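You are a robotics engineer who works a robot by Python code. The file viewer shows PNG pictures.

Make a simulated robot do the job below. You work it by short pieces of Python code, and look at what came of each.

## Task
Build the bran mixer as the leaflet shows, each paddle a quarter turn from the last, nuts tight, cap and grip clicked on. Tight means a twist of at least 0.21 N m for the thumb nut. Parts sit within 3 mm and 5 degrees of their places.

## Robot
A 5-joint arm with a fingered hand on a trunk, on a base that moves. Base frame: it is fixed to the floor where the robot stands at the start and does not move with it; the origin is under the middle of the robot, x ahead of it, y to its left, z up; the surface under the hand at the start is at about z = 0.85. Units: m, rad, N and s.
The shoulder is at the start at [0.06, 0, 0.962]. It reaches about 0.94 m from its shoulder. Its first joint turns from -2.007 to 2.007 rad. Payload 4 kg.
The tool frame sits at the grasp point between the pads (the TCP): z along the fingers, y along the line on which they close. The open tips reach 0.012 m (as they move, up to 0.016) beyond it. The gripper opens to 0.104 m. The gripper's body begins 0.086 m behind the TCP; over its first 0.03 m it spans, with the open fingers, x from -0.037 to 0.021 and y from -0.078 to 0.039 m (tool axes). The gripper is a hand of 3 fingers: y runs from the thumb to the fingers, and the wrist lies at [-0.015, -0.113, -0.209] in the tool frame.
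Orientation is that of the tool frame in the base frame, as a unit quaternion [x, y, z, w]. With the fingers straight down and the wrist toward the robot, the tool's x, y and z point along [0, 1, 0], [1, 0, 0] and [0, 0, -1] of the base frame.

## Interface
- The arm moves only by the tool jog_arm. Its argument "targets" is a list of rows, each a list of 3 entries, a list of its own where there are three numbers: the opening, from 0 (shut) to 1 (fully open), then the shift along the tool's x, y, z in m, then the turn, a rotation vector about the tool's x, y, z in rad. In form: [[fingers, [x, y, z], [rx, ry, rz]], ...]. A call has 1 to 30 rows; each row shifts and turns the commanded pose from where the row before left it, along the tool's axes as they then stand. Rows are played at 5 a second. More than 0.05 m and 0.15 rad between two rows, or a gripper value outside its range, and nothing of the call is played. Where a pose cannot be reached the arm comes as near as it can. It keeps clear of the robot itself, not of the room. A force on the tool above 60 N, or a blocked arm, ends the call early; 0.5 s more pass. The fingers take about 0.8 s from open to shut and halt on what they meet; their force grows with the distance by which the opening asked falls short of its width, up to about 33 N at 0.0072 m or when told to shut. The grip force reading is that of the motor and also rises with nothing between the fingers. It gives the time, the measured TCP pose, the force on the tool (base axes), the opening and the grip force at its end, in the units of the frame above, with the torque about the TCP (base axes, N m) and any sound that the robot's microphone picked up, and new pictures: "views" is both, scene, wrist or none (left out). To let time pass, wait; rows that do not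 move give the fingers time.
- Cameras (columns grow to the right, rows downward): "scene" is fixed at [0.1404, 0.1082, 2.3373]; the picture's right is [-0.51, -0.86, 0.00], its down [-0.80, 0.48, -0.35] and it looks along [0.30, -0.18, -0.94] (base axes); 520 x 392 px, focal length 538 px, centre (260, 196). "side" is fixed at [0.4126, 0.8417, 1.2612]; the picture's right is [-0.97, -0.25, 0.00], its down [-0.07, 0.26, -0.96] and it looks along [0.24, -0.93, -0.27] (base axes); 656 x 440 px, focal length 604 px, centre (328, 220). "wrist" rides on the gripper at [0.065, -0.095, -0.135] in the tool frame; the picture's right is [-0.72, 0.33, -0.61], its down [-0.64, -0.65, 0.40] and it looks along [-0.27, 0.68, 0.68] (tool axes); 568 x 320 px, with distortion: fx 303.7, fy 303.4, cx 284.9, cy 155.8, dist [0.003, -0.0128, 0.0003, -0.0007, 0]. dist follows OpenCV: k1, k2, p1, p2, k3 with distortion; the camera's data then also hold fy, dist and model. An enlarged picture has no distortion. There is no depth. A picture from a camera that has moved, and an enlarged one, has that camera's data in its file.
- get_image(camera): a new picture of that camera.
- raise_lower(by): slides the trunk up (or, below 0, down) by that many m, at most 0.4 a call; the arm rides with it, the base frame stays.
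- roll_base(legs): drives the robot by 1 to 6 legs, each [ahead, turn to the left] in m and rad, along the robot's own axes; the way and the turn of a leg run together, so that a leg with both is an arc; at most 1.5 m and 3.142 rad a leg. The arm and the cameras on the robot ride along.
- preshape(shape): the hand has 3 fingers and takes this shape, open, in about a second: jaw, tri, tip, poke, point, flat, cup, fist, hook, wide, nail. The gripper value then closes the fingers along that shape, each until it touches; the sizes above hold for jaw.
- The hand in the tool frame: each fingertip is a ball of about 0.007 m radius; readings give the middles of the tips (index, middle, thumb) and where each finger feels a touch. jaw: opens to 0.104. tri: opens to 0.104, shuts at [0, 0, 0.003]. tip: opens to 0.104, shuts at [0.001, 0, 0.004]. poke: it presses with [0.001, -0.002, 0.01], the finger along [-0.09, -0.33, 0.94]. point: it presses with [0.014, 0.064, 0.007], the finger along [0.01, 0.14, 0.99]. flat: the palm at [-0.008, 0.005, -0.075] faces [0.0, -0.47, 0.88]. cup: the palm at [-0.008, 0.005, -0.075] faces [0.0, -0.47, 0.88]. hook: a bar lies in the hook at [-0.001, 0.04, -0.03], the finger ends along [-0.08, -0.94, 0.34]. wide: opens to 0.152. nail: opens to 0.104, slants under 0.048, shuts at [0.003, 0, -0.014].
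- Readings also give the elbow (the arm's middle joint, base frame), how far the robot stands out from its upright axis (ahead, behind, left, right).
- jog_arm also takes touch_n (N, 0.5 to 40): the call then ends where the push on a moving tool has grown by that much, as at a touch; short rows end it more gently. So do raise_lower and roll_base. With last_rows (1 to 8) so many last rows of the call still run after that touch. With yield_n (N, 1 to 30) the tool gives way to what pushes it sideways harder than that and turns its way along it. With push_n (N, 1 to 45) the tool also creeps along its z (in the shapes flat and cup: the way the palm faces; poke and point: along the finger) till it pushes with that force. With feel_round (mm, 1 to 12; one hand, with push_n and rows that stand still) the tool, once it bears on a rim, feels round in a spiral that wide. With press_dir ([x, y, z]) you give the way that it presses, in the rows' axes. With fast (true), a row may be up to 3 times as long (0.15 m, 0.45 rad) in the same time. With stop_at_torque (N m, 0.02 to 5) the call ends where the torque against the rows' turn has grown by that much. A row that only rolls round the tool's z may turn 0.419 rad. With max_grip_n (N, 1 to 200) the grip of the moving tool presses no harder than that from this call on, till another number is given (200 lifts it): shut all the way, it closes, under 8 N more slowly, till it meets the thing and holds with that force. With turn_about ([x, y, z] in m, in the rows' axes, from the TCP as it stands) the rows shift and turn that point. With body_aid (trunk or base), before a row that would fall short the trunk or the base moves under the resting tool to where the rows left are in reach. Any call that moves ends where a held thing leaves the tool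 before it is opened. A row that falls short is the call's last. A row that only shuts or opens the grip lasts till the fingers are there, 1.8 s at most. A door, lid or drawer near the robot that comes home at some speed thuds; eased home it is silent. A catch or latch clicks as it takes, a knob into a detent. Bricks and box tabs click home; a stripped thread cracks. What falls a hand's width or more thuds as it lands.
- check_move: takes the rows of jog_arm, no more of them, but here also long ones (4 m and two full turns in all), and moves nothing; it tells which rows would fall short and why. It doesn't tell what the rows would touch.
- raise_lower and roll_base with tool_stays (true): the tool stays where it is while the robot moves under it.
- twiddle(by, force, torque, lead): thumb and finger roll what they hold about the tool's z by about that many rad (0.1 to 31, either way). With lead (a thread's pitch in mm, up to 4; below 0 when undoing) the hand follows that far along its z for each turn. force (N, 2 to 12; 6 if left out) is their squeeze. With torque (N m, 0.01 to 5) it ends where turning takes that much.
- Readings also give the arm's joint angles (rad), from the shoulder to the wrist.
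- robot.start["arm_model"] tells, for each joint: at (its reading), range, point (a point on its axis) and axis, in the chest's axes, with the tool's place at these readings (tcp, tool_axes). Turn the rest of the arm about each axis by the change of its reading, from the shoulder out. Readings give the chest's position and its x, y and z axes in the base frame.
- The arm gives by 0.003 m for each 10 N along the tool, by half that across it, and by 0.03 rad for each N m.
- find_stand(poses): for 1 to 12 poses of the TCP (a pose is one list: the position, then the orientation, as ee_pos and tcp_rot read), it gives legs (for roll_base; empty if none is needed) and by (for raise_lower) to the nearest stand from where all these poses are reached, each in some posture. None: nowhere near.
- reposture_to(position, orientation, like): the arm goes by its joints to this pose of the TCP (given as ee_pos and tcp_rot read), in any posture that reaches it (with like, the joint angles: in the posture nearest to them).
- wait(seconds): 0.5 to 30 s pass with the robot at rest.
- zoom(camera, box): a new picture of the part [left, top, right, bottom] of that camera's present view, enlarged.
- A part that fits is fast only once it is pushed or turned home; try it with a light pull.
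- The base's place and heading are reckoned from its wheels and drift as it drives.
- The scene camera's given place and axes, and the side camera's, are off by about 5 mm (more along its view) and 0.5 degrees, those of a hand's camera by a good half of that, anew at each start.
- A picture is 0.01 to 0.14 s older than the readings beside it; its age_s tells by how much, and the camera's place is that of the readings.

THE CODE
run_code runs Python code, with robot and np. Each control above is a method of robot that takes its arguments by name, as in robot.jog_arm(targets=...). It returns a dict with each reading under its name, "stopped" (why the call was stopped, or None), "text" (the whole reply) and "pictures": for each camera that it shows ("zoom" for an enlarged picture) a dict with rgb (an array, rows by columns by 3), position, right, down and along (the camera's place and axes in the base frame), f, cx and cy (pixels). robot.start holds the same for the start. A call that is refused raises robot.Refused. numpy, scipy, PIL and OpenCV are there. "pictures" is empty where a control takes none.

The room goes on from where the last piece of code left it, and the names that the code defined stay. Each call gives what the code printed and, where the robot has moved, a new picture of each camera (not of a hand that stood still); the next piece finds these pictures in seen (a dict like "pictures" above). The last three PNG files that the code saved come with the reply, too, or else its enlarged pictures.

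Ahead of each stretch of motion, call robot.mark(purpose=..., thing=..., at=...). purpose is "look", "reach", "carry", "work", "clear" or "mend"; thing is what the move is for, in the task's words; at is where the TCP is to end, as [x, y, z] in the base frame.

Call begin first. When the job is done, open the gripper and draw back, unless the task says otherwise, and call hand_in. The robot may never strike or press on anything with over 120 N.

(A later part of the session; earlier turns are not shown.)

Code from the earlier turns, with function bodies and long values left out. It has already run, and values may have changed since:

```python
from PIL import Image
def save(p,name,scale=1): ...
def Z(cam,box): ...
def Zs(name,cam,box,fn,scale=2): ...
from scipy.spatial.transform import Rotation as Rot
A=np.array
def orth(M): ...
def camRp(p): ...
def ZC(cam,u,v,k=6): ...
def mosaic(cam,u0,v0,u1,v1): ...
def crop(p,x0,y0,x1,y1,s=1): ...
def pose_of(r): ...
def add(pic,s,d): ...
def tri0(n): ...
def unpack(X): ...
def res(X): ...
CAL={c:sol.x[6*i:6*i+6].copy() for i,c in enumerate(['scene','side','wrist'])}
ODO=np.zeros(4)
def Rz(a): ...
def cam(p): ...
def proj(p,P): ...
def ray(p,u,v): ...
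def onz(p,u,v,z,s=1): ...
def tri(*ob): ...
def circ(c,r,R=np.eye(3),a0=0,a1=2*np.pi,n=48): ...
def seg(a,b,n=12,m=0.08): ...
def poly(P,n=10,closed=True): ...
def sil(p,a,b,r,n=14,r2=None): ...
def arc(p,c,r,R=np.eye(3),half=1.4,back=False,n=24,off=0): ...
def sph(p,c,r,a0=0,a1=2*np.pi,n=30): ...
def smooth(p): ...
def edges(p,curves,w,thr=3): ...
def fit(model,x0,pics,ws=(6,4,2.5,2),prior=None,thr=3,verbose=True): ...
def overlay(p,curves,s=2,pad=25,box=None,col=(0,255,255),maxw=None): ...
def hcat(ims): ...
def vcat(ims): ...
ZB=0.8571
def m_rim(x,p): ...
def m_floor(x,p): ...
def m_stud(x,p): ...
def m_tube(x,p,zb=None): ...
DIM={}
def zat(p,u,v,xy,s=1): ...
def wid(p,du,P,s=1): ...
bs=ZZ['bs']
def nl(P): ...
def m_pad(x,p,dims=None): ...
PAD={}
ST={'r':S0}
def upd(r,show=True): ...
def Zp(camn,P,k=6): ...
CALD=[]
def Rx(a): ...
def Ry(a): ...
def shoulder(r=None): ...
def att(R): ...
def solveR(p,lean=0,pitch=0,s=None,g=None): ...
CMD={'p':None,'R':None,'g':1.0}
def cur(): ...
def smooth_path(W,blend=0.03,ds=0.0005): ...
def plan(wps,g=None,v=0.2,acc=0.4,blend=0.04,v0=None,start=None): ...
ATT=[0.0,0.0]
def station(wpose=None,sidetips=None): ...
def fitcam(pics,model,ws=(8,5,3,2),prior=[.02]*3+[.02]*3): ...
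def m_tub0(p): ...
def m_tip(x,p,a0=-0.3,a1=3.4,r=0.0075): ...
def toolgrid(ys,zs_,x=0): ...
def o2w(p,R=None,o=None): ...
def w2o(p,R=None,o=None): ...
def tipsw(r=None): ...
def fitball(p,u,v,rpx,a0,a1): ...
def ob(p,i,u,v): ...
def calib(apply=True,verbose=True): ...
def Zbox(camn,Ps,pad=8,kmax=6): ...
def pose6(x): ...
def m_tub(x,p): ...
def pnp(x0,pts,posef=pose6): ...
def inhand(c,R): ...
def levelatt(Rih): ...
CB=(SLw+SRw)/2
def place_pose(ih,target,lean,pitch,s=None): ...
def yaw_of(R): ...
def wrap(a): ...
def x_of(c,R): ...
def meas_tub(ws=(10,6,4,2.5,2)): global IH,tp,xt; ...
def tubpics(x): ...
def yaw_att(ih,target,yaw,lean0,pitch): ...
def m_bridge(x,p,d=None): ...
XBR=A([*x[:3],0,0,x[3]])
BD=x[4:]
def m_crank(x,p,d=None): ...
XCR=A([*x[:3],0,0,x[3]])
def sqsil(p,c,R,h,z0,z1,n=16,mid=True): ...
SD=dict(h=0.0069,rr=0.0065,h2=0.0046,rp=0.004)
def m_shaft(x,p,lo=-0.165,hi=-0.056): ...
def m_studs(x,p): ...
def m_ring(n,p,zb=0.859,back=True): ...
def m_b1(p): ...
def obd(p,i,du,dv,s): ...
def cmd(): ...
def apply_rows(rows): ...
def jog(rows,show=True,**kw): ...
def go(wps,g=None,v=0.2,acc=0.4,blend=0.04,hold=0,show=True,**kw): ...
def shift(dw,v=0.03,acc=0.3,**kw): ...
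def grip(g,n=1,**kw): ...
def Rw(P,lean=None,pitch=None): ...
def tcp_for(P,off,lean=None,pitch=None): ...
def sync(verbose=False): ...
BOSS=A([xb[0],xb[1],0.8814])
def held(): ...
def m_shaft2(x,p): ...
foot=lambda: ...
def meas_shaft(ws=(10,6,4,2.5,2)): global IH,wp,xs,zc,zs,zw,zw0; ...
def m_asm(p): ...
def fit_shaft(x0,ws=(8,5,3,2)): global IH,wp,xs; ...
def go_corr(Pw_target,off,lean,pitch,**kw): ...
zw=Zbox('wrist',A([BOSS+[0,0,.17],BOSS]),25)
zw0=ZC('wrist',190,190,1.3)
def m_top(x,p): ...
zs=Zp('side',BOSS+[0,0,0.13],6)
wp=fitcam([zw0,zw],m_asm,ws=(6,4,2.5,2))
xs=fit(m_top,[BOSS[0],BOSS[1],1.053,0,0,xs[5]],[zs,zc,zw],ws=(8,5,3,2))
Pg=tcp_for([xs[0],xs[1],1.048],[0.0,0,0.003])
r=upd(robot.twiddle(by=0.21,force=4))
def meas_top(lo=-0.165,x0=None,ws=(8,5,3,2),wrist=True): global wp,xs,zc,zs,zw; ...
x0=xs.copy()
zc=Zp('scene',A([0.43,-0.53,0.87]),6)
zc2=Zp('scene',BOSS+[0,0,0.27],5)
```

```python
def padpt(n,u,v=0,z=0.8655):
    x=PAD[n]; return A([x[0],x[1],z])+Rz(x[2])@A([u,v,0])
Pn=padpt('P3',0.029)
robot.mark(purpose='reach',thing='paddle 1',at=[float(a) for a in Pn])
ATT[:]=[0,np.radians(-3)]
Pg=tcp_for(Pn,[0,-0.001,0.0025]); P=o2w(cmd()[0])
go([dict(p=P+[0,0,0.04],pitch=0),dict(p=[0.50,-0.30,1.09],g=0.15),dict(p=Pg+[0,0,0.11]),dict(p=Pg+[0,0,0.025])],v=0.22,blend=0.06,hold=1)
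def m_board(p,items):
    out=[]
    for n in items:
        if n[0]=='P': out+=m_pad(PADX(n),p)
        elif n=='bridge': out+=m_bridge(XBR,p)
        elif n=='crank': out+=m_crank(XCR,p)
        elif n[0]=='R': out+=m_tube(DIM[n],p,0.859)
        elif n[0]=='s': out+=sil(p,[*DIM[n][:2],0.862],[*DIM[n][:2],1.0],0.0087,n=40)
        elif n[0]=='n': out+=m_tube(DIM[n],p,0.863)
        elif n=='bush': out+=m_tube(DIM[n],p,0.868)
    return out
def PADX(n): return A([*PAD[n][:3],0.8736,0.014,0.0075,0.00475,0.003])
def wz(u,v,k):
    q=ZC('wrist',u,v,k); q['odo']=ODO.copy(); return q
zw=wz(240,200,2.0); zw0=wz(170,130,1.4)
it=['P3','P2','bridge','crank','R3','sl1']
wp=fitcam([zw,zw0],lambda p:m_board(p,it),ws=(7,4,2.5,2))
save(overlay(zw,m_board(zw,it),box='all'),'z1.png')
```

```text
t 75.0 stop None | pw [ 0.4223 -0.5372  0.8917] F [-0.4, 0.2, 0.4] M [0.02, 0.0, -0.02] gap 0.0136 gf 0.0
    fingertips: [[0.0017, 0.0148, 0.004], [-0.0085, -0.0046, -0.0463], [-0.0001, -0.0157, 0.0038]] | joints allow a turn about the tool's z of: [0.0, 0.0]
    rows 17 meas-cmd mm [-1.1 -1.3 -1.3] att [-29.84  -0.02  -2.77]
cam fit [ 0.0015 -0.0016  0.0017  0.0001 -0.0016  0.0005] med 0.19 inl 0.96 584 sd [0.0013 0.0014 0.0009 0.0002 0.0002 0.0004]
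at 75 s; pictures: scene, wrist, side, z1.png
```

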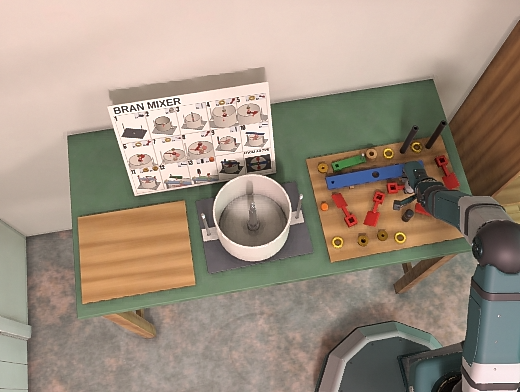

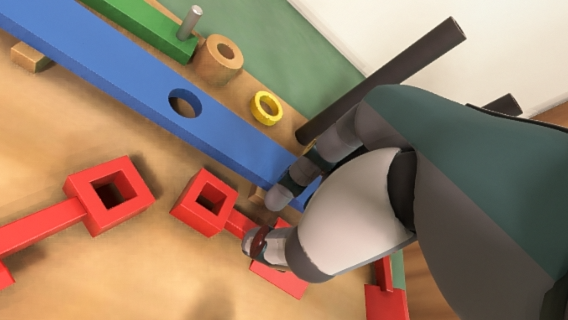

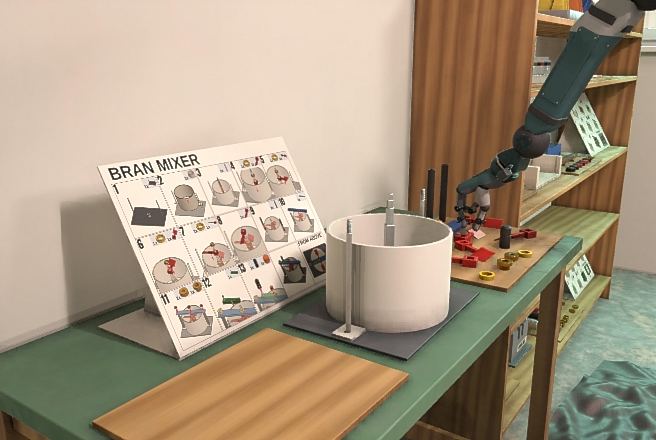

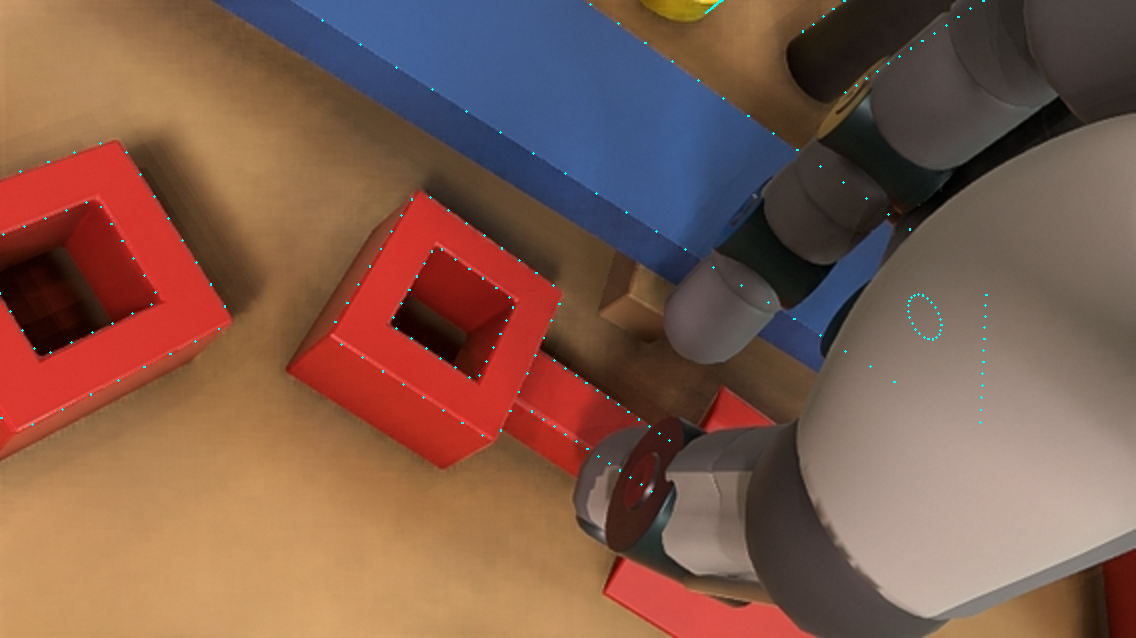

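```python
CALD.append(dict(seg=2,r=ST['r'],wpose=wp,tips=[])); calib(verbose=3)
def toolw(wp):
    "tool pose in the world from a fitted wrist view"
    Rn,tn=wp['nom']; x=CAL['wrist']; Rc,tc=Rn@Rot.from_rotvec(x[:3]).as_matrix(),tn+Rn@x[3:]; p,R=cur()
    pw,Rw_=o2w(p,R); return pw+(wp['t']-o2w(tc))+(Rot.from_matrix(wp['R']@(Rz(ODO[3])@Rc).T).as_matrix()-np.eye(3))@(pw-o2w(tc)),Rw_
print('tool by camera - by readings',((toolw(wp)[0]-o2w(cur()[0]))*1000).round(1))
Pg=tcp_for(Pn,[0.0005,0.0005,0.004]); e=(cur()[0]-cmd()[0]); e[2]*=0.5
go([Pg-e*0.5+[0,0,0.012],Pg-e*0.5],v=0.025,blend=0.005,touch_n=2.5)
print(Rz(-PAD['P3'][2])@(tipsw()-padpt('P3',0,0,ZB)).T)
```

```text
he [ 0.0003  0.004  -0.0058  0.0011 -0.0007  0.0011] sc 1.0031253167309322 {0: array([ 0.0022, -0.0031, -0.002 , -0.0031]), 1: array([ 0.0022, -0.0006, -0.002 ,  0.0042]), 2: array([ 0.0028,  0.0008, -0.002 , -0.0003])}
   [array([-0.7, -1.2,  0. ,  0.1, -0.7,  1.3]), ('side', 0, array([0.1, 0.4])), ('side', 1, array([-0.6, -1.1])), ('side', 2, array([-0.7, -0.1])), ('scene', 0, array([0. , 0.2])), ('wrist', 0, array([-0.8,  0.4])), ('wrist', 1, array([-0.8, -0.7])), ('wrist', 2, array([1.2, 0.1]))]
   [array([-0.3, -0.8, -0.9,  0.3, -0.1,  0.1])]
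   [array([-1.2,  1.1, -1.4,  0.1,  1. , -0.3])]
tool by camera - by readings [ 0.1 -0.8  0.2]
t 77.0 stop stopped in row 5: the force on the tool changed by as much as was asked; the commanded pose now lies on the row's line, as far along as the tool got | pw [ 0.4223 -0.5352  0.87  ] F [0.4, -0.5, -0.5] M [0.02, 0.02, 0.02] gap 0.0138 gf 0.1
    fingertips: [[0.0017, 0.0148, 0.004], [-0.0085, -0.0046, -0.0463], [-0.0005, -0.0145, 0.0028]] | touch: [-, -, [0.0027, -0.0191, 0.0111]] | joints allow a turn about the tool's z of: [0.0, 0.0] | stopped in row 5: the force on the tool changed by as much as was asked; the commanded pose now lies on the row's line, as far along as the tool got
    rows 5 meas-cmd mm [ 0.8 -0.4 -0.2] att [-29.74  -0.02  -2.77]
[[ 0.0283  0.037   0.0285]
 [ 0.0148 -0.0078 -0.0147]
 [ 0.0096  0.0591  0.0094]]
at 77 s; pictures: scene, wrist, side
```

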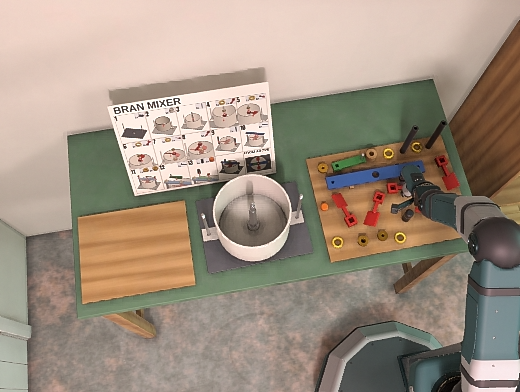

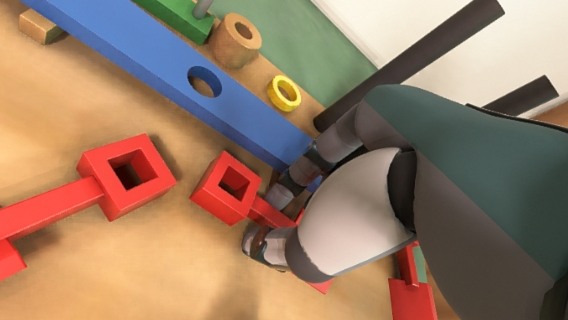

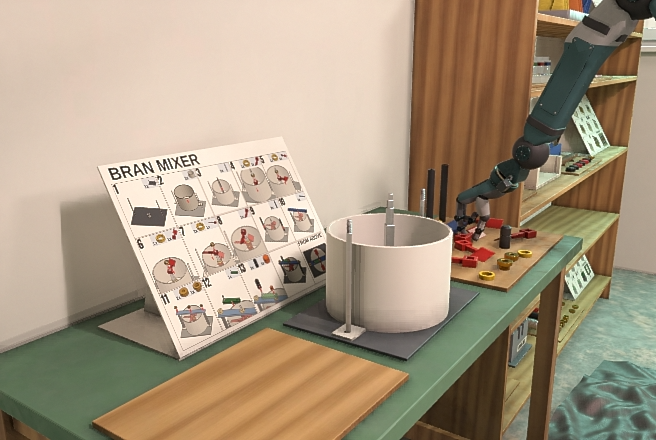

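```python
grip(0,1,max_grip_n=10)
robot.mark(purpose='carry',thing='paddle 1',at=[0.553,-0.133,0.895])
IH=inhand(A([*PAD['P3'][:2],0.8736]),Rz(PAD['P3'][2]))
shift([0,0,0.04],v=0.06,hold=1)
def m_padH(x,p):
    "origin: centre of the hub's top"
    c,R=pose6(x); e=lambda u,v,w=0:c+R@A([u,v,w]); h,hi,H=0.014,0.0075,0.0165; t=R.T@(cam(p)[1]-c); pa=p.get('parts',['hub','hole','side','neck','blade']); out=[]
    K=[(h,h),(-h,h),(-h,-h),(h,-h)]; N=[(0,1),(-1,0),(0,-1),(1,0)]; tv=p.get('tv',t); vis=[(tv[0]*a+tv[1]*b)>h for a,b in N]
    if 'hub' in pa: out+=poly([e(*k) for k in K],10)
    if 'hole' in pa: out+=poly([e(hi,hi),e(-hi,hi),e(-hi,-hi),e(hi,-hi)],7)
    if 'side' in pa:
        for i in range(4):
            if vis[i] and i!=3: out.append(seg(e(*K[i],-H),e(*K[(i+1)%4],-H),10))
            if vis[i] or vis[i-1]: out.append(seg(e(*K[i]),e(*K[i],-H),7))
    if 'neck' in pa:
        out+=[seg(e(0.016,s*.00475,-.003),e(0.046,s*.00475,-.003)) for s in (1,-1)]
    if 'blade' in pa:
        out+=[seg(e(0.048,0.0172,0),e(0.0905,0.0172,0)),seg(e(0.048,-0.0165,-H),e(0.0905,-0.0165,-H))]
    return out
def fixvis(x,pics):
    c,R=pose6(x)
    for p in pics: p['tv']=R.T@(cam(p)[1]-c)
x0=x_of(*held()); c,R=pose6(x0)
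zw=Zbox('wrist',A([c+[0,0,.01],c-[0,0,.02]]),40); zs=Zp('side',c+R[:,0]*0.03); zc=Zp('scene',c+R[:,0]*0.03)
save(hcat([overlay(q,m_padH(x0,q),s=1.6) for q in (zs,zc,zw)]),'z1.png')
```

```text
t 78.1 stop None | pw [ 0.4222 -0.5351  0.8699] F [-0.2, -0.5, -0.3] M [0.0, -0.01, -0.03] gap 0.0033 gf 10.0
    mean force: [-0.32, 0.12, 0.66] | fingertips: [[0.0012, 0.0086, 0.0045], [-0.0096, -0.0036, -0.0504], [-0.0003, -0.0108, 0.0029]] | touch: [[0.0009, 0.0036, 0.0037], -, [-0.0001, -0.0062, 0.0037]] | joints allow a turn about the tool's z of: [0.0, 0.0]
    rows 1 meas-cmd mm [ 0.7 -0.3 -0.3] att [-29.74  -0.02  -2.77]
t 79.7 stop None | pw [ 0.4207 -0.535   0.9107] F [0.7, -0.1, 0.6] M [0.0, 0.02, 0.0] gap 0.003 gf 9.7
    fingertips: [[0.0012, 0.0086, 0.0045], [-0.0094, -0.0012, -0.0591], [-0.0003, -0.0108, 0.0029]] | touch: [[0.0014, 0.004, 0.0038], -, [0.0005, -0.0054, 0.0032]] | joints allow a turn about the tool's z of: [0.0, 0.0]
    rows 6 meas-cmd mm [-0.8 -0.2  0.5] att [-29.74   0.08  -2.83]
at 80 s; pictures: scene, wrist, side, z1.png
```

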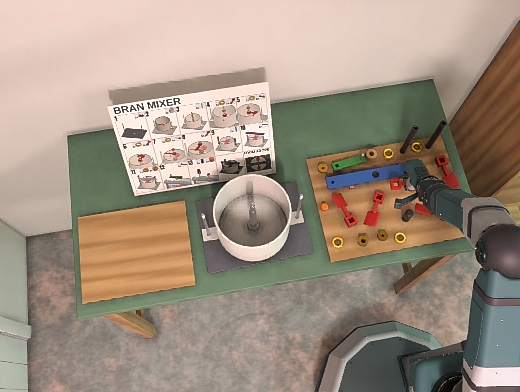

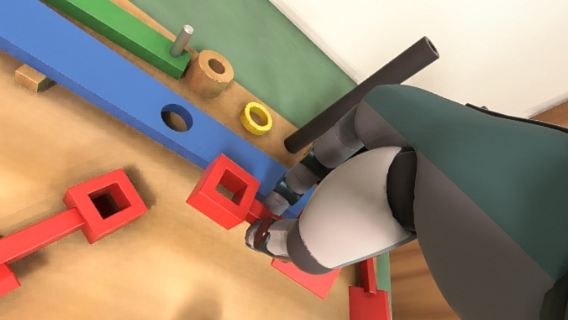

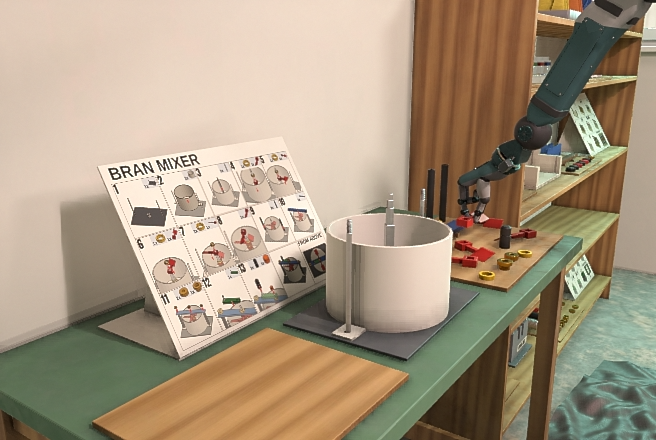

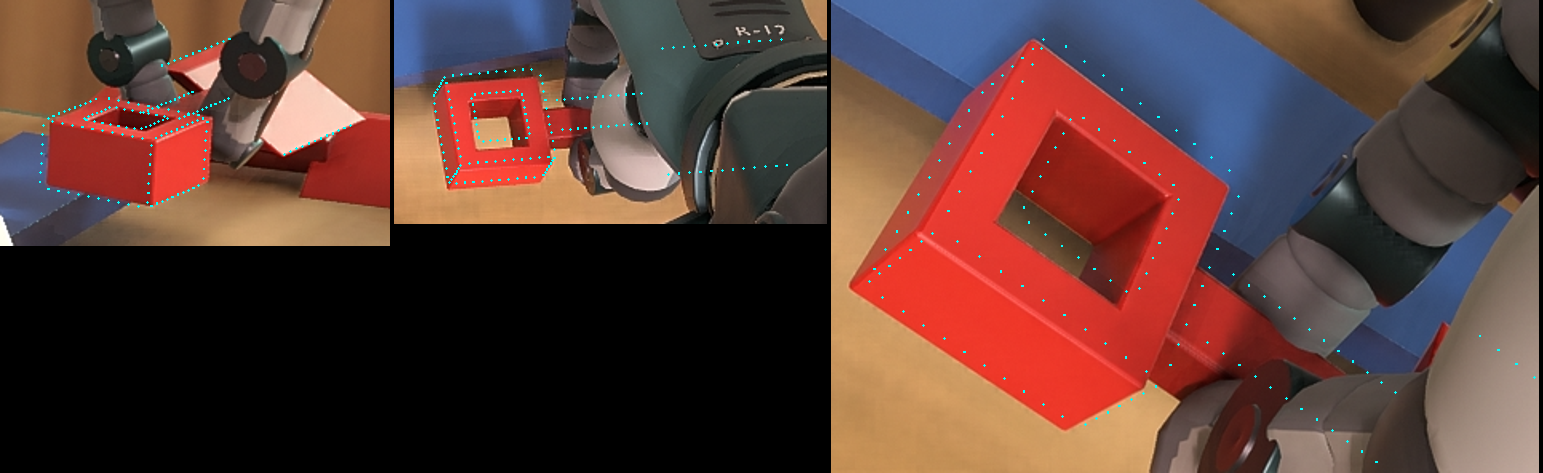

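```python
def fit_pad(x0,pics,ws=(10,6,4,2.5,2),save_=True,extra=None):
    fixvis(x0,pics); x=fit(m_padH,x0,pics,ws=ws,prior=[.02,.02,.02,.3,.3,.3])
    if save_: save(hcat([overlay(q,m_padH(x,q)+(extra(q) if extra else []),s=1.5 if q['cam']!='wrist' else 1.2) for q in pics]),'z1.png')
    return x
zs['parts']=['hub','hole','side','blade']; zc['parts']=['hub','hole']; zw['parts']=['hub','hole','side']; zw['wk']=1.6
xp=fit_pad(x0,[zs,zc,zw]); print(xp,np.degrees(xp[3:])); IH=inhand(*pose6(xp)); la=levelatt(IH[1]); print(IH[0],np.degrees(la))
def wrap90(a): return (a+np.pi/4)%(np.pi/2)-np.pi/4
tg=A([xs[0],xs[1],1.0533+0.0165+0.004]); pp,Ro=place_pose(IH,tg,*la); print('mismatch',np.degrees(wrap90(yaw_of(Ro)-xs[5])))
ATT[:]=[la[0]-np.radians(3),la[1]]
pp,Ro=place_pose(IH,tg,*ATT); print('mismatch leaned',np.degrees(wrap90(yaw_of(Ro)-xs[5])),pp)
P=o2w(cmd()[0]); e=att(cmd()[1])
go([dict(p=P+[0,0,0.17],lean=e[1],pitch=e[2]),pp+[0,0,0.035],pp],v=0.2,acc=0.35,blend=0.06,hold=2)
def meas_pad(wrist_model=None,ws=(10,6,4,2.5,2),sparts=['hub','hole','side','blade'],cparts=['hub','hole'],wparts=['hub','hole','side']):
    global xp,IH,zs,zc,zw
    x0=x_of(*held()); c,R=pose6(x0)
    zw=Zbox('wrist',A([c+[0,0,.01],c-[0,0,.045]]),35); zs=Zp('side',c+R[:,0]*0.03-[0,0,.02]); zc=Zp('scene',c+R[:,0]*0.03)
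    zs['parts']=sparts; zc['parts']=cparts; zw['parts']=wparts; zw['wk']=1.5
    pics=[q for q in (zs,zc,zw) if q['parts']]
    xp=fit_pad(x0,pics,ws,extra=lambda q:m_top(xs,dict(q,parts=['rnd','pin']))); IH=inhand(*pose6(xp)); c,R=pose6(xp)
    print('hub',xp[:3],np.degrees(xp[3:]),'bottom-shaft top mm',((c-R[:,2]*0.0165-xs[:3])*1000).round(1),'mismatch',np.degrees(wrap90(xp[5]-xs[5])).round(1),'level',np.degrees(levelatt(IH[1])).round(1))
meas_pad()
```

```text
fit n ['128/133', '68/68', '108/109'] med 0.4 inl 0.76
[ 0.4327 -0.5067  0.9149 -0.0162 -0.0148 -2.0383] [  -0.9264   -0.8489 -116.7843]
[ 0.0305 -0.0034 -0.0044] [ 0.9762 -3.7094]
mismatch -12.022273174924498
mismatch leaned -8.281160464922136 [ 0.5562 -0.1337  1.0707]
t 83.8 stop None | pw [ 0.5552 -0.1339  1.0709] F [0.1, 0.5, 0.0] M [0.01, 0.03, 0.01] gap 0.003 gf 9.8
    mean force: [0.29, 0.18, -0.39] | fingertips: [[0.0012, 0.0086, 0.0045], [-0.0094, -0.0012, -0.0591], [0.0005, -0.0102, 0.0029]] | touch: [[0.0011, 0.0044, 0.0044], -, [0.0009, -0.0058, 0.0027]] | joints allow a turn about the tool's z of: [0.0, 0.0]
    rows 20 meas-cmd mm [-1.  -0.3  0.2] att [11.88 -1.93 -3.63]
fit n ['106/133', '67/68', '103/109'] med 0.31 inl 0.79
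hub [ 0.5475 -0.103   1.073 ] [  1.0421  -2.7449 -76.6362] bottom-shaft top mm [1.7 0.8 3.2] mismatch -9.9 level [ 0.8 -2.5]
at 84 s; pictures: scene, wrist, side, z1.png
```

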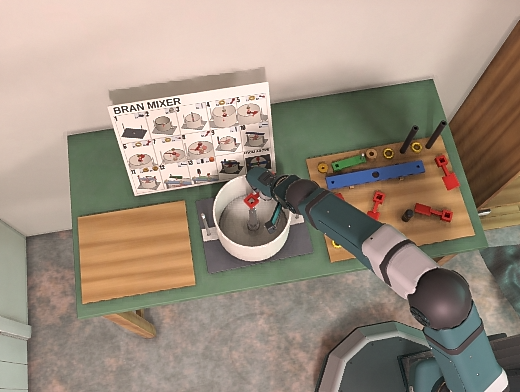

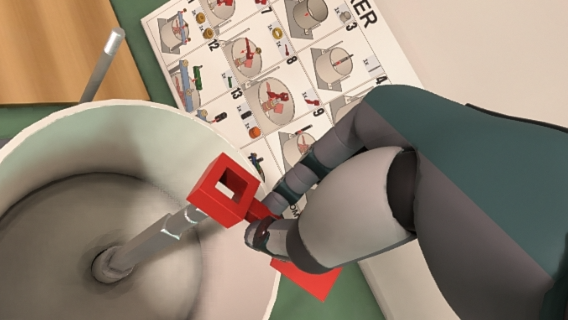

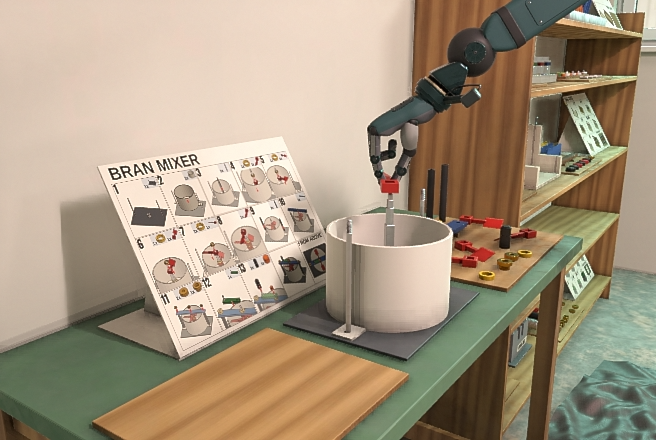

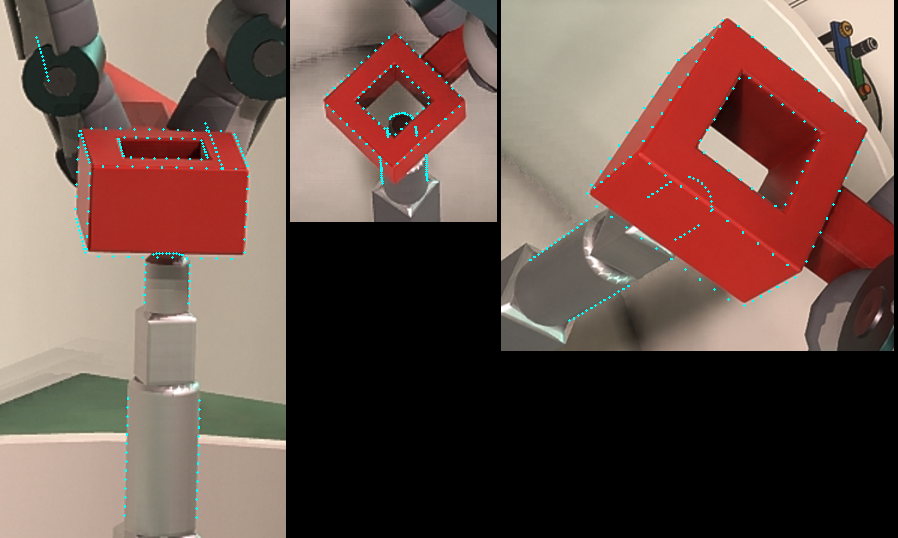

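```python
c,R=pose6(xp); d=xs[:3]-(c-R[:,2]*0.0165); d[2]=0
P=o2w(cmd()[0]); zb=(c-R[:,2]*0.0165)[2]; tang=Rz(xp[5])@A([0,1,0])
go([P+d+[0,0,-0.004],P+d+[0,0,1.020-zb],P+d+tang*0.006+[0,0,1.0035-zb]],v=0.03,blend=0.004,hold=2)
def meas_both(ws=(10,6,4,2.5,2)):
    global xs
    meas_pad(ws=ws)
    z1=dict(zs,parts=['sq2','pin','sq'],lo=-0.075,hi=-0.058); z2=dict(zc,parts=['sq','pin'],lo=-0.165,hi=-0.075)
    xs=fit(m_top,xs,[z1,z2],ws=(12,8,5,3,2),prior=[.01,.01,.0001,.05,.05,1]); print('shaft',xs,np.degrees(xs[3:]),'mismatch',np.degrees(wrap90(xp[5]-xs[5])).round(1))
    save(hcat([overlay(q,m_top(xs,q),s=1.6,pad=70) for q in (z1,z2)]),'z2.png')
meas_both((16,10,6,4,2.5,2))
```

```text
t 86.4 stop None | pw [ 0.5587 -0.1321  1.018 ] F [0.2, 0.2, -1.4] M [0.02, 0.0, 0.02] gap 0.003 gf 9.2
    mean force: [-0.08, 0.46, 0.26] | fingertips: [[0.0012, 0.0086, 0.0045], [-0.0094, -0.0012, -0.0591], [0.0005, -0.0102, 0.0029]] | touch: [[0.0011, 0.0034, 0.0041], -, [0.0009, -0.0054, 0.003]] | joints allow a turn about the tool's z of: [0.0, 0.0]
    rows 12 meas-cmd mm [-1.6  1.   0.3] att [11.89 -1.86 -3.72]
fit n ['95/133', '59/68', '89/109'] med 0.39 inl 0.8
hub [ 0.5509 -0.1025  1.0201] [  1.8036  -2.1216 -75.8389] bottom-shaft top mm [  5.4   1.5 -49.7] mismatch -9.1 level [ 0.2 -1.8]
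Traceback (most recent call last):
  File "code52", line 10, in <module>
    meas_both((16,10,6,4,2.5,2))
    ~~~~~~~~~^^^^^^^^^^^^^^^^^^^
  File "code52", line 8, in meas_both
    xs=fit(m_top,xs,[z1,z2],ws=(12,8,5,3,2),prior=[.01,.01,.0001,.05,.05,1]); print('shaft',xs,np.degrees(xs[3:]),'mismatch',np.degrees(wrap90(xp[5]-xs[5])).round(1))
  File "code10", line 75, in fit
    s=least_squares(r_,x,loss='cauchy',f_scale=max(0.5,w/5),x_scale=0.001,diff_step=None); x=s.x
  File "code10", line 72, in r_
    out=[(((proj(p,np.concatenate(model(x,p)))-e[0])*e[1]).sum(1))[e[2]]/p.get('wk',1) for p,e in zip(pics,E)]
            ~~~~~~~~~~~~~~~~~~~~~~~~~~~~~~~~~~^~~~~
ValueError: operands could not be broadcast together with shapes (112,2) (142,2)
at 86 s; pictures: scene, wrist, side, z1.png
```

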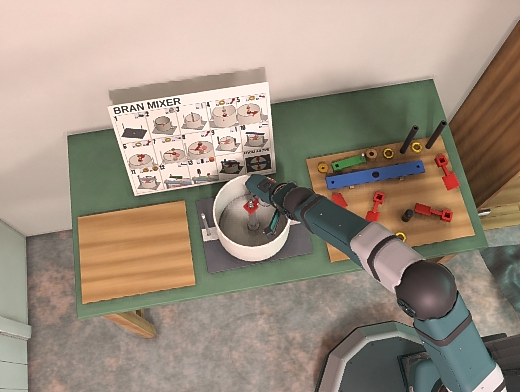

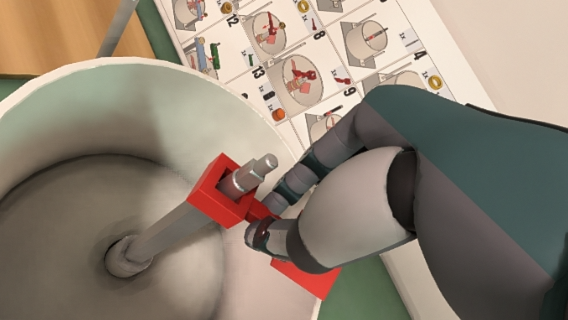

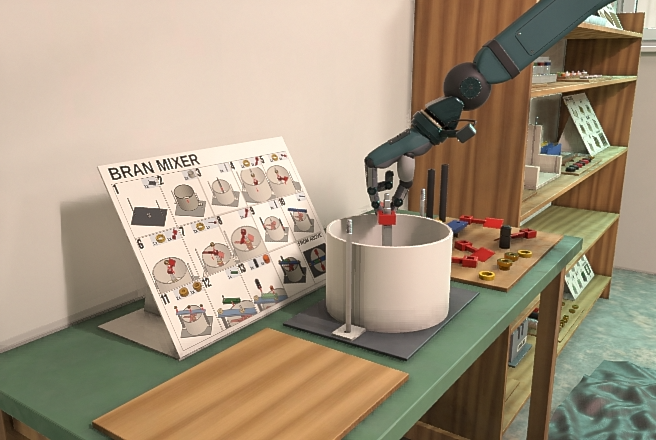

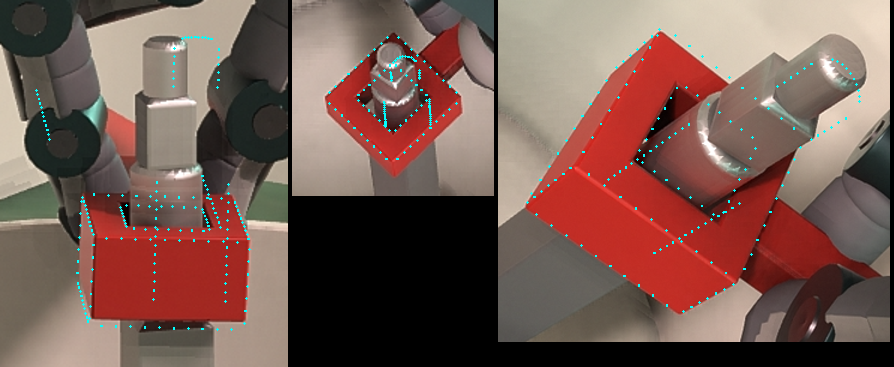

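```python
def sqsil(p,c,R,h,z0,z1,n=16,mid=True):
    K=[c+R@A([h*a,h*b,0]) for a,b in [(1,1),(-1,1),(-1,-1),(1,-1)]]; v=p['sv'] if 'sv' in p else R.T@(cam(p)[1]-c); out=[]
    N=[A([0,1]),A([-1,0]),A([0,-1]),A([1,0])]; vis=[(v[:2]@n_)>h for n_ in N]
    for i in range(4):
        k=int(vis[i])+int(vis[i-1])
        if k==1 or (k==2 and mid): out.append(seg(K[i]+R[:,2]*z0,K[i]+R[:,2]*z1,n,0))
    return out
def fit_top(x0,pics,ws=(8,5,3,2)):
    c,R=pose6(x0)
    for q in pics: q['sv']=R.T@(cam(q)[1]-c)
    return fit(m_top,x0,pics,ws=ws,prior=[.01,.01,.0001,.05,.05,1])
AXS=A([CB[0],CB[1],0.])
hubb=lambda:IH[0]-IH[1][:,2]*0.0165
def wp_hub(z,lean,pitch,d=(0,0,0)):
    return dict(p=tcp_for(AXS+[0,0,z]+A(d),hubb(),lean,pitch),lean=lean,pitch=pitch)
left=Rz(np.radians(12))@A([0,1,0]); l0,p0_=np.radians([0.5,-2.2]); l1=np.radians(-5.5)
go([wp_hub(1.0045,l1,p0_,left*0.004),wp_hub(0.9945,l1,p0_,left*0.004)],v=0.012,blend=0.002,touch_n=2.5)
meas_pad(ws=(10,6,4,2.5,2))
```

```text
t 89.2 stop None | pw [ 0.5565 -0.1284  1.0128] F [1.3, -1.3, 1.1] M [0.06, -0.03, 0.0] gap 0.003 gf 10.8
    fingertips: [[0.0012, 0.0086, 0.0045], [-0.0094, -0.0012, -0.0591], [0.0005, -0.0102, 0.0029]] | touch: [[0.0004, 0.0045, 0.0043], -, [0.0013, -0.0065, 0.0029]] | joints allow a turn about the tool's z of: [0.0, 0.0]
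    rows 12 meas-cmd mm [ 1.  -0.1  2. ] att [17.08 -5.38 -1.98]
fit n ['69/133', '49/68', '79/109'] med 0.54 inl 0.72
hub [ 0.5451 -0.0994  1.017 ] [ -6.9892   2.2372 -72.0602] bottom-shaft top mm [ -3.2   5.  -52.7] mismatch -5.3 level [-7.5 -9.1]
at 89 s; pictures: scene, wrist, side, z1.png
```

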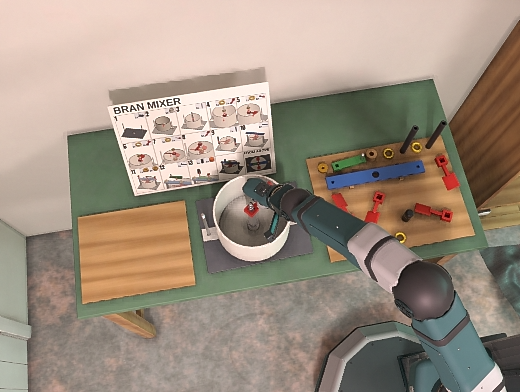

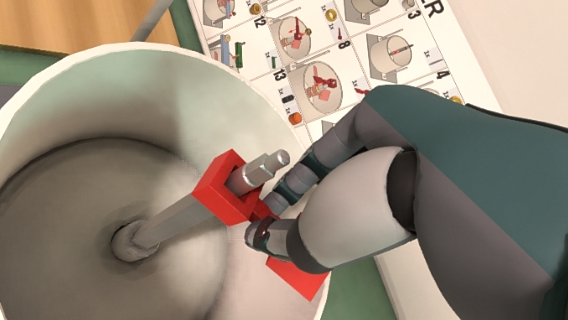

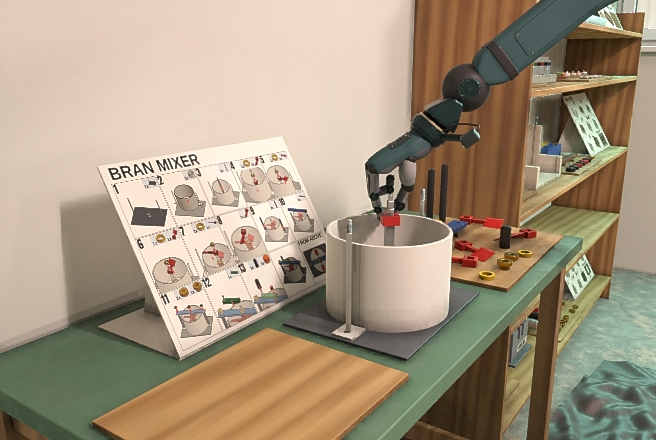

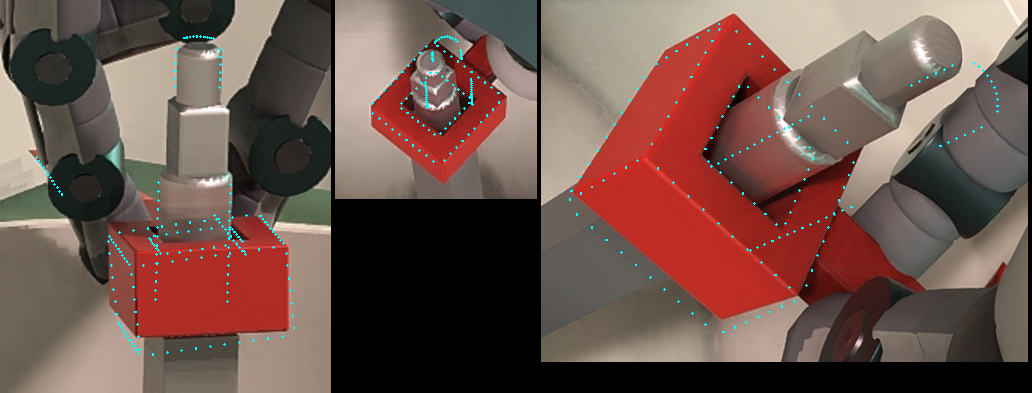

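```python
zs=Zp('side',AXS+[0,0,1.02]); zc=Zp('scene',AXS+[0.01,-0.02,1.02]); zw=Zbox('wrist',A([AXS+[0,0,1.055],AXS+[0,0,0.99]]),40)
save(hcat([A(Image.fromarray(zs['rgb'][60:380,180:480]).resize((750,800),Image.BICUBIC)),A(Image.fromarray(zc['rgb'][60:330,140:400]).resize((780,810),Image.BICUBIC))]),'z1.png'); save(zw,'z2.png',2)
```

```text
at 89 s; pictures: z1.png, z2.png
```

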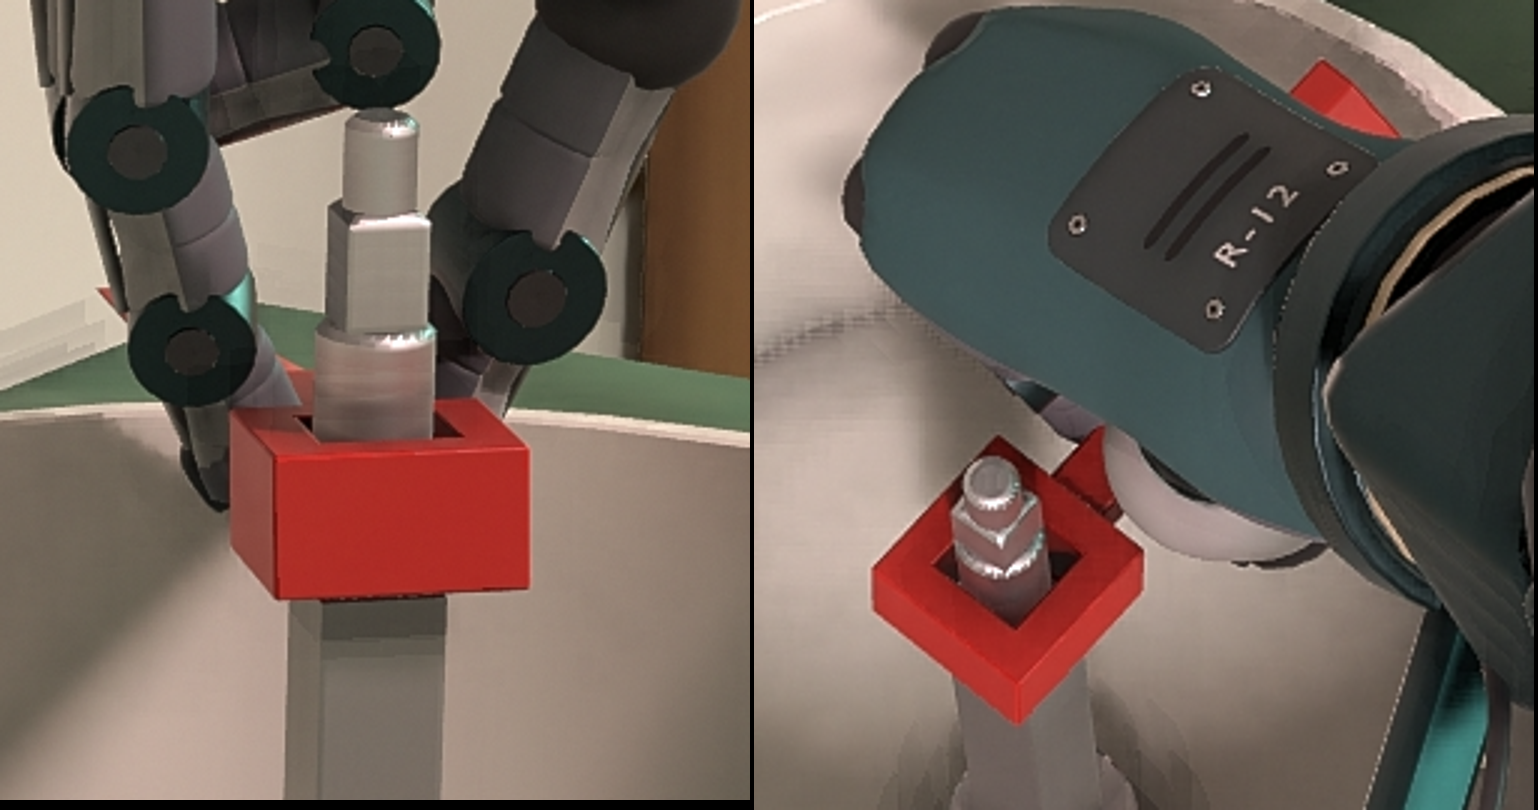

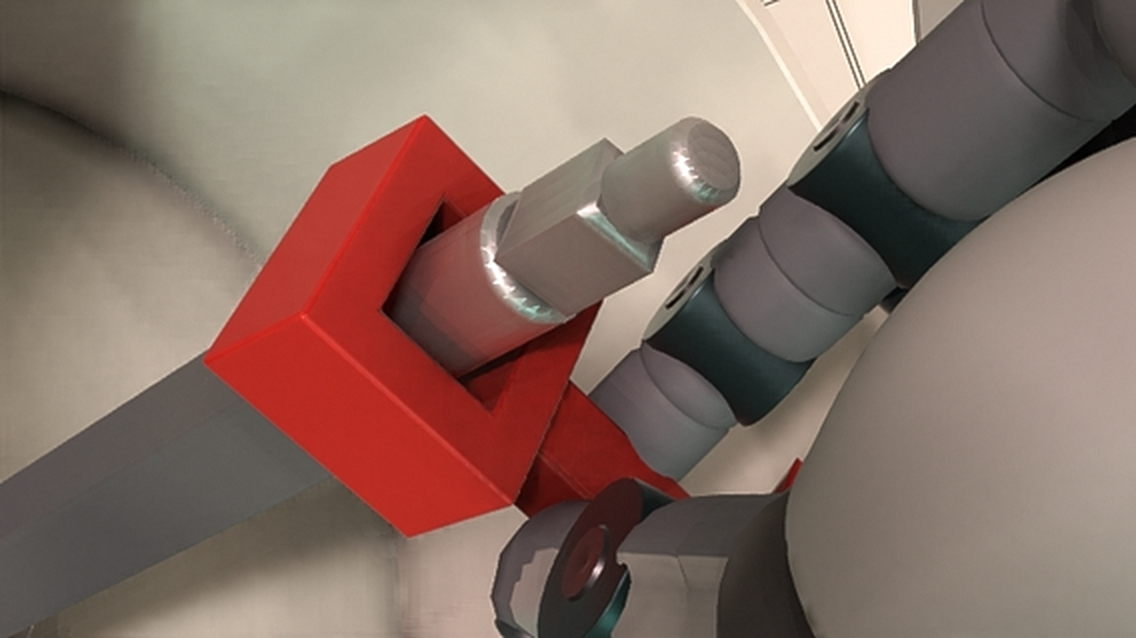

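```python
S_=lambda u,v:A([u/2.5+180,v/2.5+60]); C_=lambda u,v:A([(u-754)/3+140,v/3+60]); W_=lambda u,v:A([u,v])/2
h=0.014;H=0.0165
pts=[(zs,[-h,h,0],S_(277,456)),(zs,[-h,-h,0],S_(528,447)),(zs,[-h,h,-H],S_(275,597)),(zs,[-h,-h,-H],S_(530,588)),(zs,[h,h,0],S_(231,408)),(zs,[h,-h,0],S_(478,400)),
(zc,[h,h,0],C_(1000,435)),(zc,[-h,h,0],C_(873,569)),(zc,[-h,-h,0],C_(1020,683)),(zc,[h,-h,0],C_(1143,552)),
(zw,[-h,h,0],W_(427,116)),(zw,[-h,-h,0],W_(304,316)),(zw,[h,-h,0],W_(514,504)),(zw,[-h,-h,-H],W_(205,360))]
xp=pnp(xp,pts); zs['parts']=['hub','side']; zc['parts']=['hub']; zw['parts']=['hub','side']; zw['wk']=1.5
xp=fit_pad(xp,[zs,zc],ws=(3,2),save_=False); print(xp,np.degrees(xp[3:])); IH=inhand(*pose6(xp)); print(IH[0],np.degrees(levelatt(IH[1])))
z1=dict(zs,parts=['sq2','pin','sq'],lo=-0.078,hi=-0.058); z2=dict(zc,parts=['sq','pin'],lo=-0.165,hi=-0.085)
T_,_=tri((zs,*S_(381,116)),(zc,*C_(992,479))); x0=xs.copy(); x0[:2]=T_[:2]; v=Rz(-x0[5])@(T_-AXS-[0,0,0.868]); x0[3]=-v[1]/v[2]; x0[4]=v[0]/v[2]
xs=fit_top(x0,[z1,z2],ws=(4,3,2)); print('shaft',xs,np.degrees(xs[3:]),'mismatch',np.degrees(wrap90(xp[5]-xs[5])).round(1))
Rr=pose6(xp)[1].T@pose6(xs)[1]; print('shaft axis in the paddle frame, deg',np.degrees(Rr[:2,2]))
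save(hcat([overlay(q,m_top(xs,q)+m_padH(xp,q2),s=2,pad=30) for q,q2 in ((z1,zs),(z2,zc))]),'z1.png')
```

```text
pnp res [-1.9 -1.5  0.9 -1.8 -0.7  2.6  0.2  2.1 -1.  -0.3  0.6 -0.9 -2.5  0.1 -2.8  0.5 -2.3  2.2 -0.8  0.4  2.7 -2.1  0.9  0.4  1.7  3.5 -3.6  2. ]
fit n ['74/81', '39/40'] med 0.37 inl 0.78
[ 0.5451 -0.1003  1.0187 -0.0263  0.0969 -1.2462] [ -1.5085   5.5532 -71.4007]
[ 0.0295 -0.0024 -0.0088] [-10.8864  -3.664 ]
fit n ['141/142', '99/112'] med 0.26 inl 0.86
shaft [ 0.5452 -0.0985  1.0537  0.0073  0.0346  1.9941] [  0.4208   1.9812 114.2557] mismatch -5.7
shaft axis in the paddle frame, deg [-7.5438 -1.2791]
at 89 s; pictures: z1.png
```

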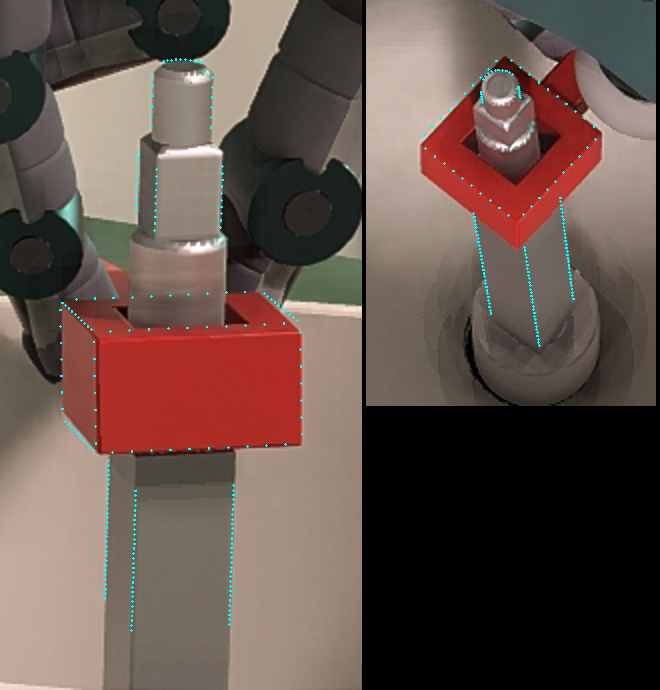

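```python
robot.mark(purpose='mend',thing='paddle 1',at=[0.558,-0.13,1.01])
la=levelatt(IH[1]); pp,Ro=place_pose(IH,AXS+[0,0,1.02],*la); print('mismatch when level',np.degrees(wrap90(yaw_of(Ro)-xs[5])))
ATT[:]=la; P=o2w(cmd()[0]); e=att(cmd()[1])
go([dict(p=P+[0,0,0.004],lean=e[1],pitch=e[2]),wp_hub(1.0045,*la)],v=0.015,blend=0.003,hold=2)
def meas_both(ws=(8,5,3,2),lo=-0.078,hi=-0.058,hic=-0.085):
    global xs,xp,IH,zs,zc,zw
    x0=x_of(*held()); c,R=pose6(x0)
    zw=Zbox('wrist',A([c+[0,0,.01],c-[0,0,.045]]),35); zs=Zp('side',AXS+[0,0,1.02]); zc=Zp('scene',c+R[:,0]*0.02)
    zs['parts']=['hub','side']; zc['parts']=['hub','side']; zw['parts']=['hub','side']; zw['wk']=2.0
    pics=[zs,zc,zw] if c[2]>0.99 else [zc,zw]
    xp=fit_pad(x0,pics,ws,save_=False); IH=inhand(*pose6(xp))
    z1=dict(zs,parts=['sq2','pin','sq'],lo=lo,hi=hi); z2=dict(zc,parts=['sq'],lo=-0.165,hi=hic)
    x0=xs.copy(); x0[:2]=xp[:2]+(xp[:2]-AXS[:2])*0.2; v=Rz(-x0[5])@(x0[:3]-AXS-[0,0,0.868]); x0[3]=-v[1]/v[2]; x0[4]=v[0]/v[2]
    xs=fit_top(x0,[z1,z2],ws=ws); Rr=pose6(xp)[1].T@pose6(xs)[1]
    print('hub',xp[:3],np.degrees(xp[3:]),'level',np.degrees(levelatt(IH[1])).round(1)); print('shaft',xs[:3],np.degrees(xs[3:]),'mismatch',np.degrees(wrap90(xp[5]-xs[5])).round(1),'axis in paddle',np.degrees(Rr[:2,2]).round(1))
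    save(hcat([overlay(zs,m_top(xs,z1)+m_padH(xp,zs),s=1.6,pad=30),overlay(zc,m_top(xs,z2)+m_padH(xp,zc),s=2,pad=30),overlay(zw,m_padH(xp,zw),s=1.3,pad=30)]),'z1.png')
meas_both()
```

```text
mismatch when level 0.3970324509877892
t 91.6 stop None | pw [ 0.5608 -0.1305  1.0186] F [1.0, 0.6, -0.5] M [0.02, 0.04, 0.01] gap 0.0031 gf 9.9
    mean force: [0.08, 0.17, -0.13] | fingertips: [[0.0012, 0.0086, 0.0045], [-0.0094, -0.0012, -0.0591], [-0.0003, -0.0109, 0.0036]] | touch: [[0.0014, 0.003, 0.0042], -, [0.0013, -0.007, 0.0031]] | joints allow a turn about the tool's z of: [0.0, 0.0]
    rows 12 meas-cmd mm [-0.4  1.4  0.5] att [ 22.85 -10.83  -3.62]
fit n ['59/81', '78/81', '75/81'] med 0.3 inl 0.84
fit n ['142/142', '84/90'] med 0.23 inl 0.76
hub [ 0.547  -0.104   1.0178] [  0.951   -7.7081 -65.2524] level [-3.2 -2.4]
shaft [ 0.5477 -0.1052  1.0534] [  0.2779  -0.3471 114.4216] mismatch 0.3 axis in paddle [8.  1.2]
at 92 s; pictures: scene, wrist, side, z1.png
```

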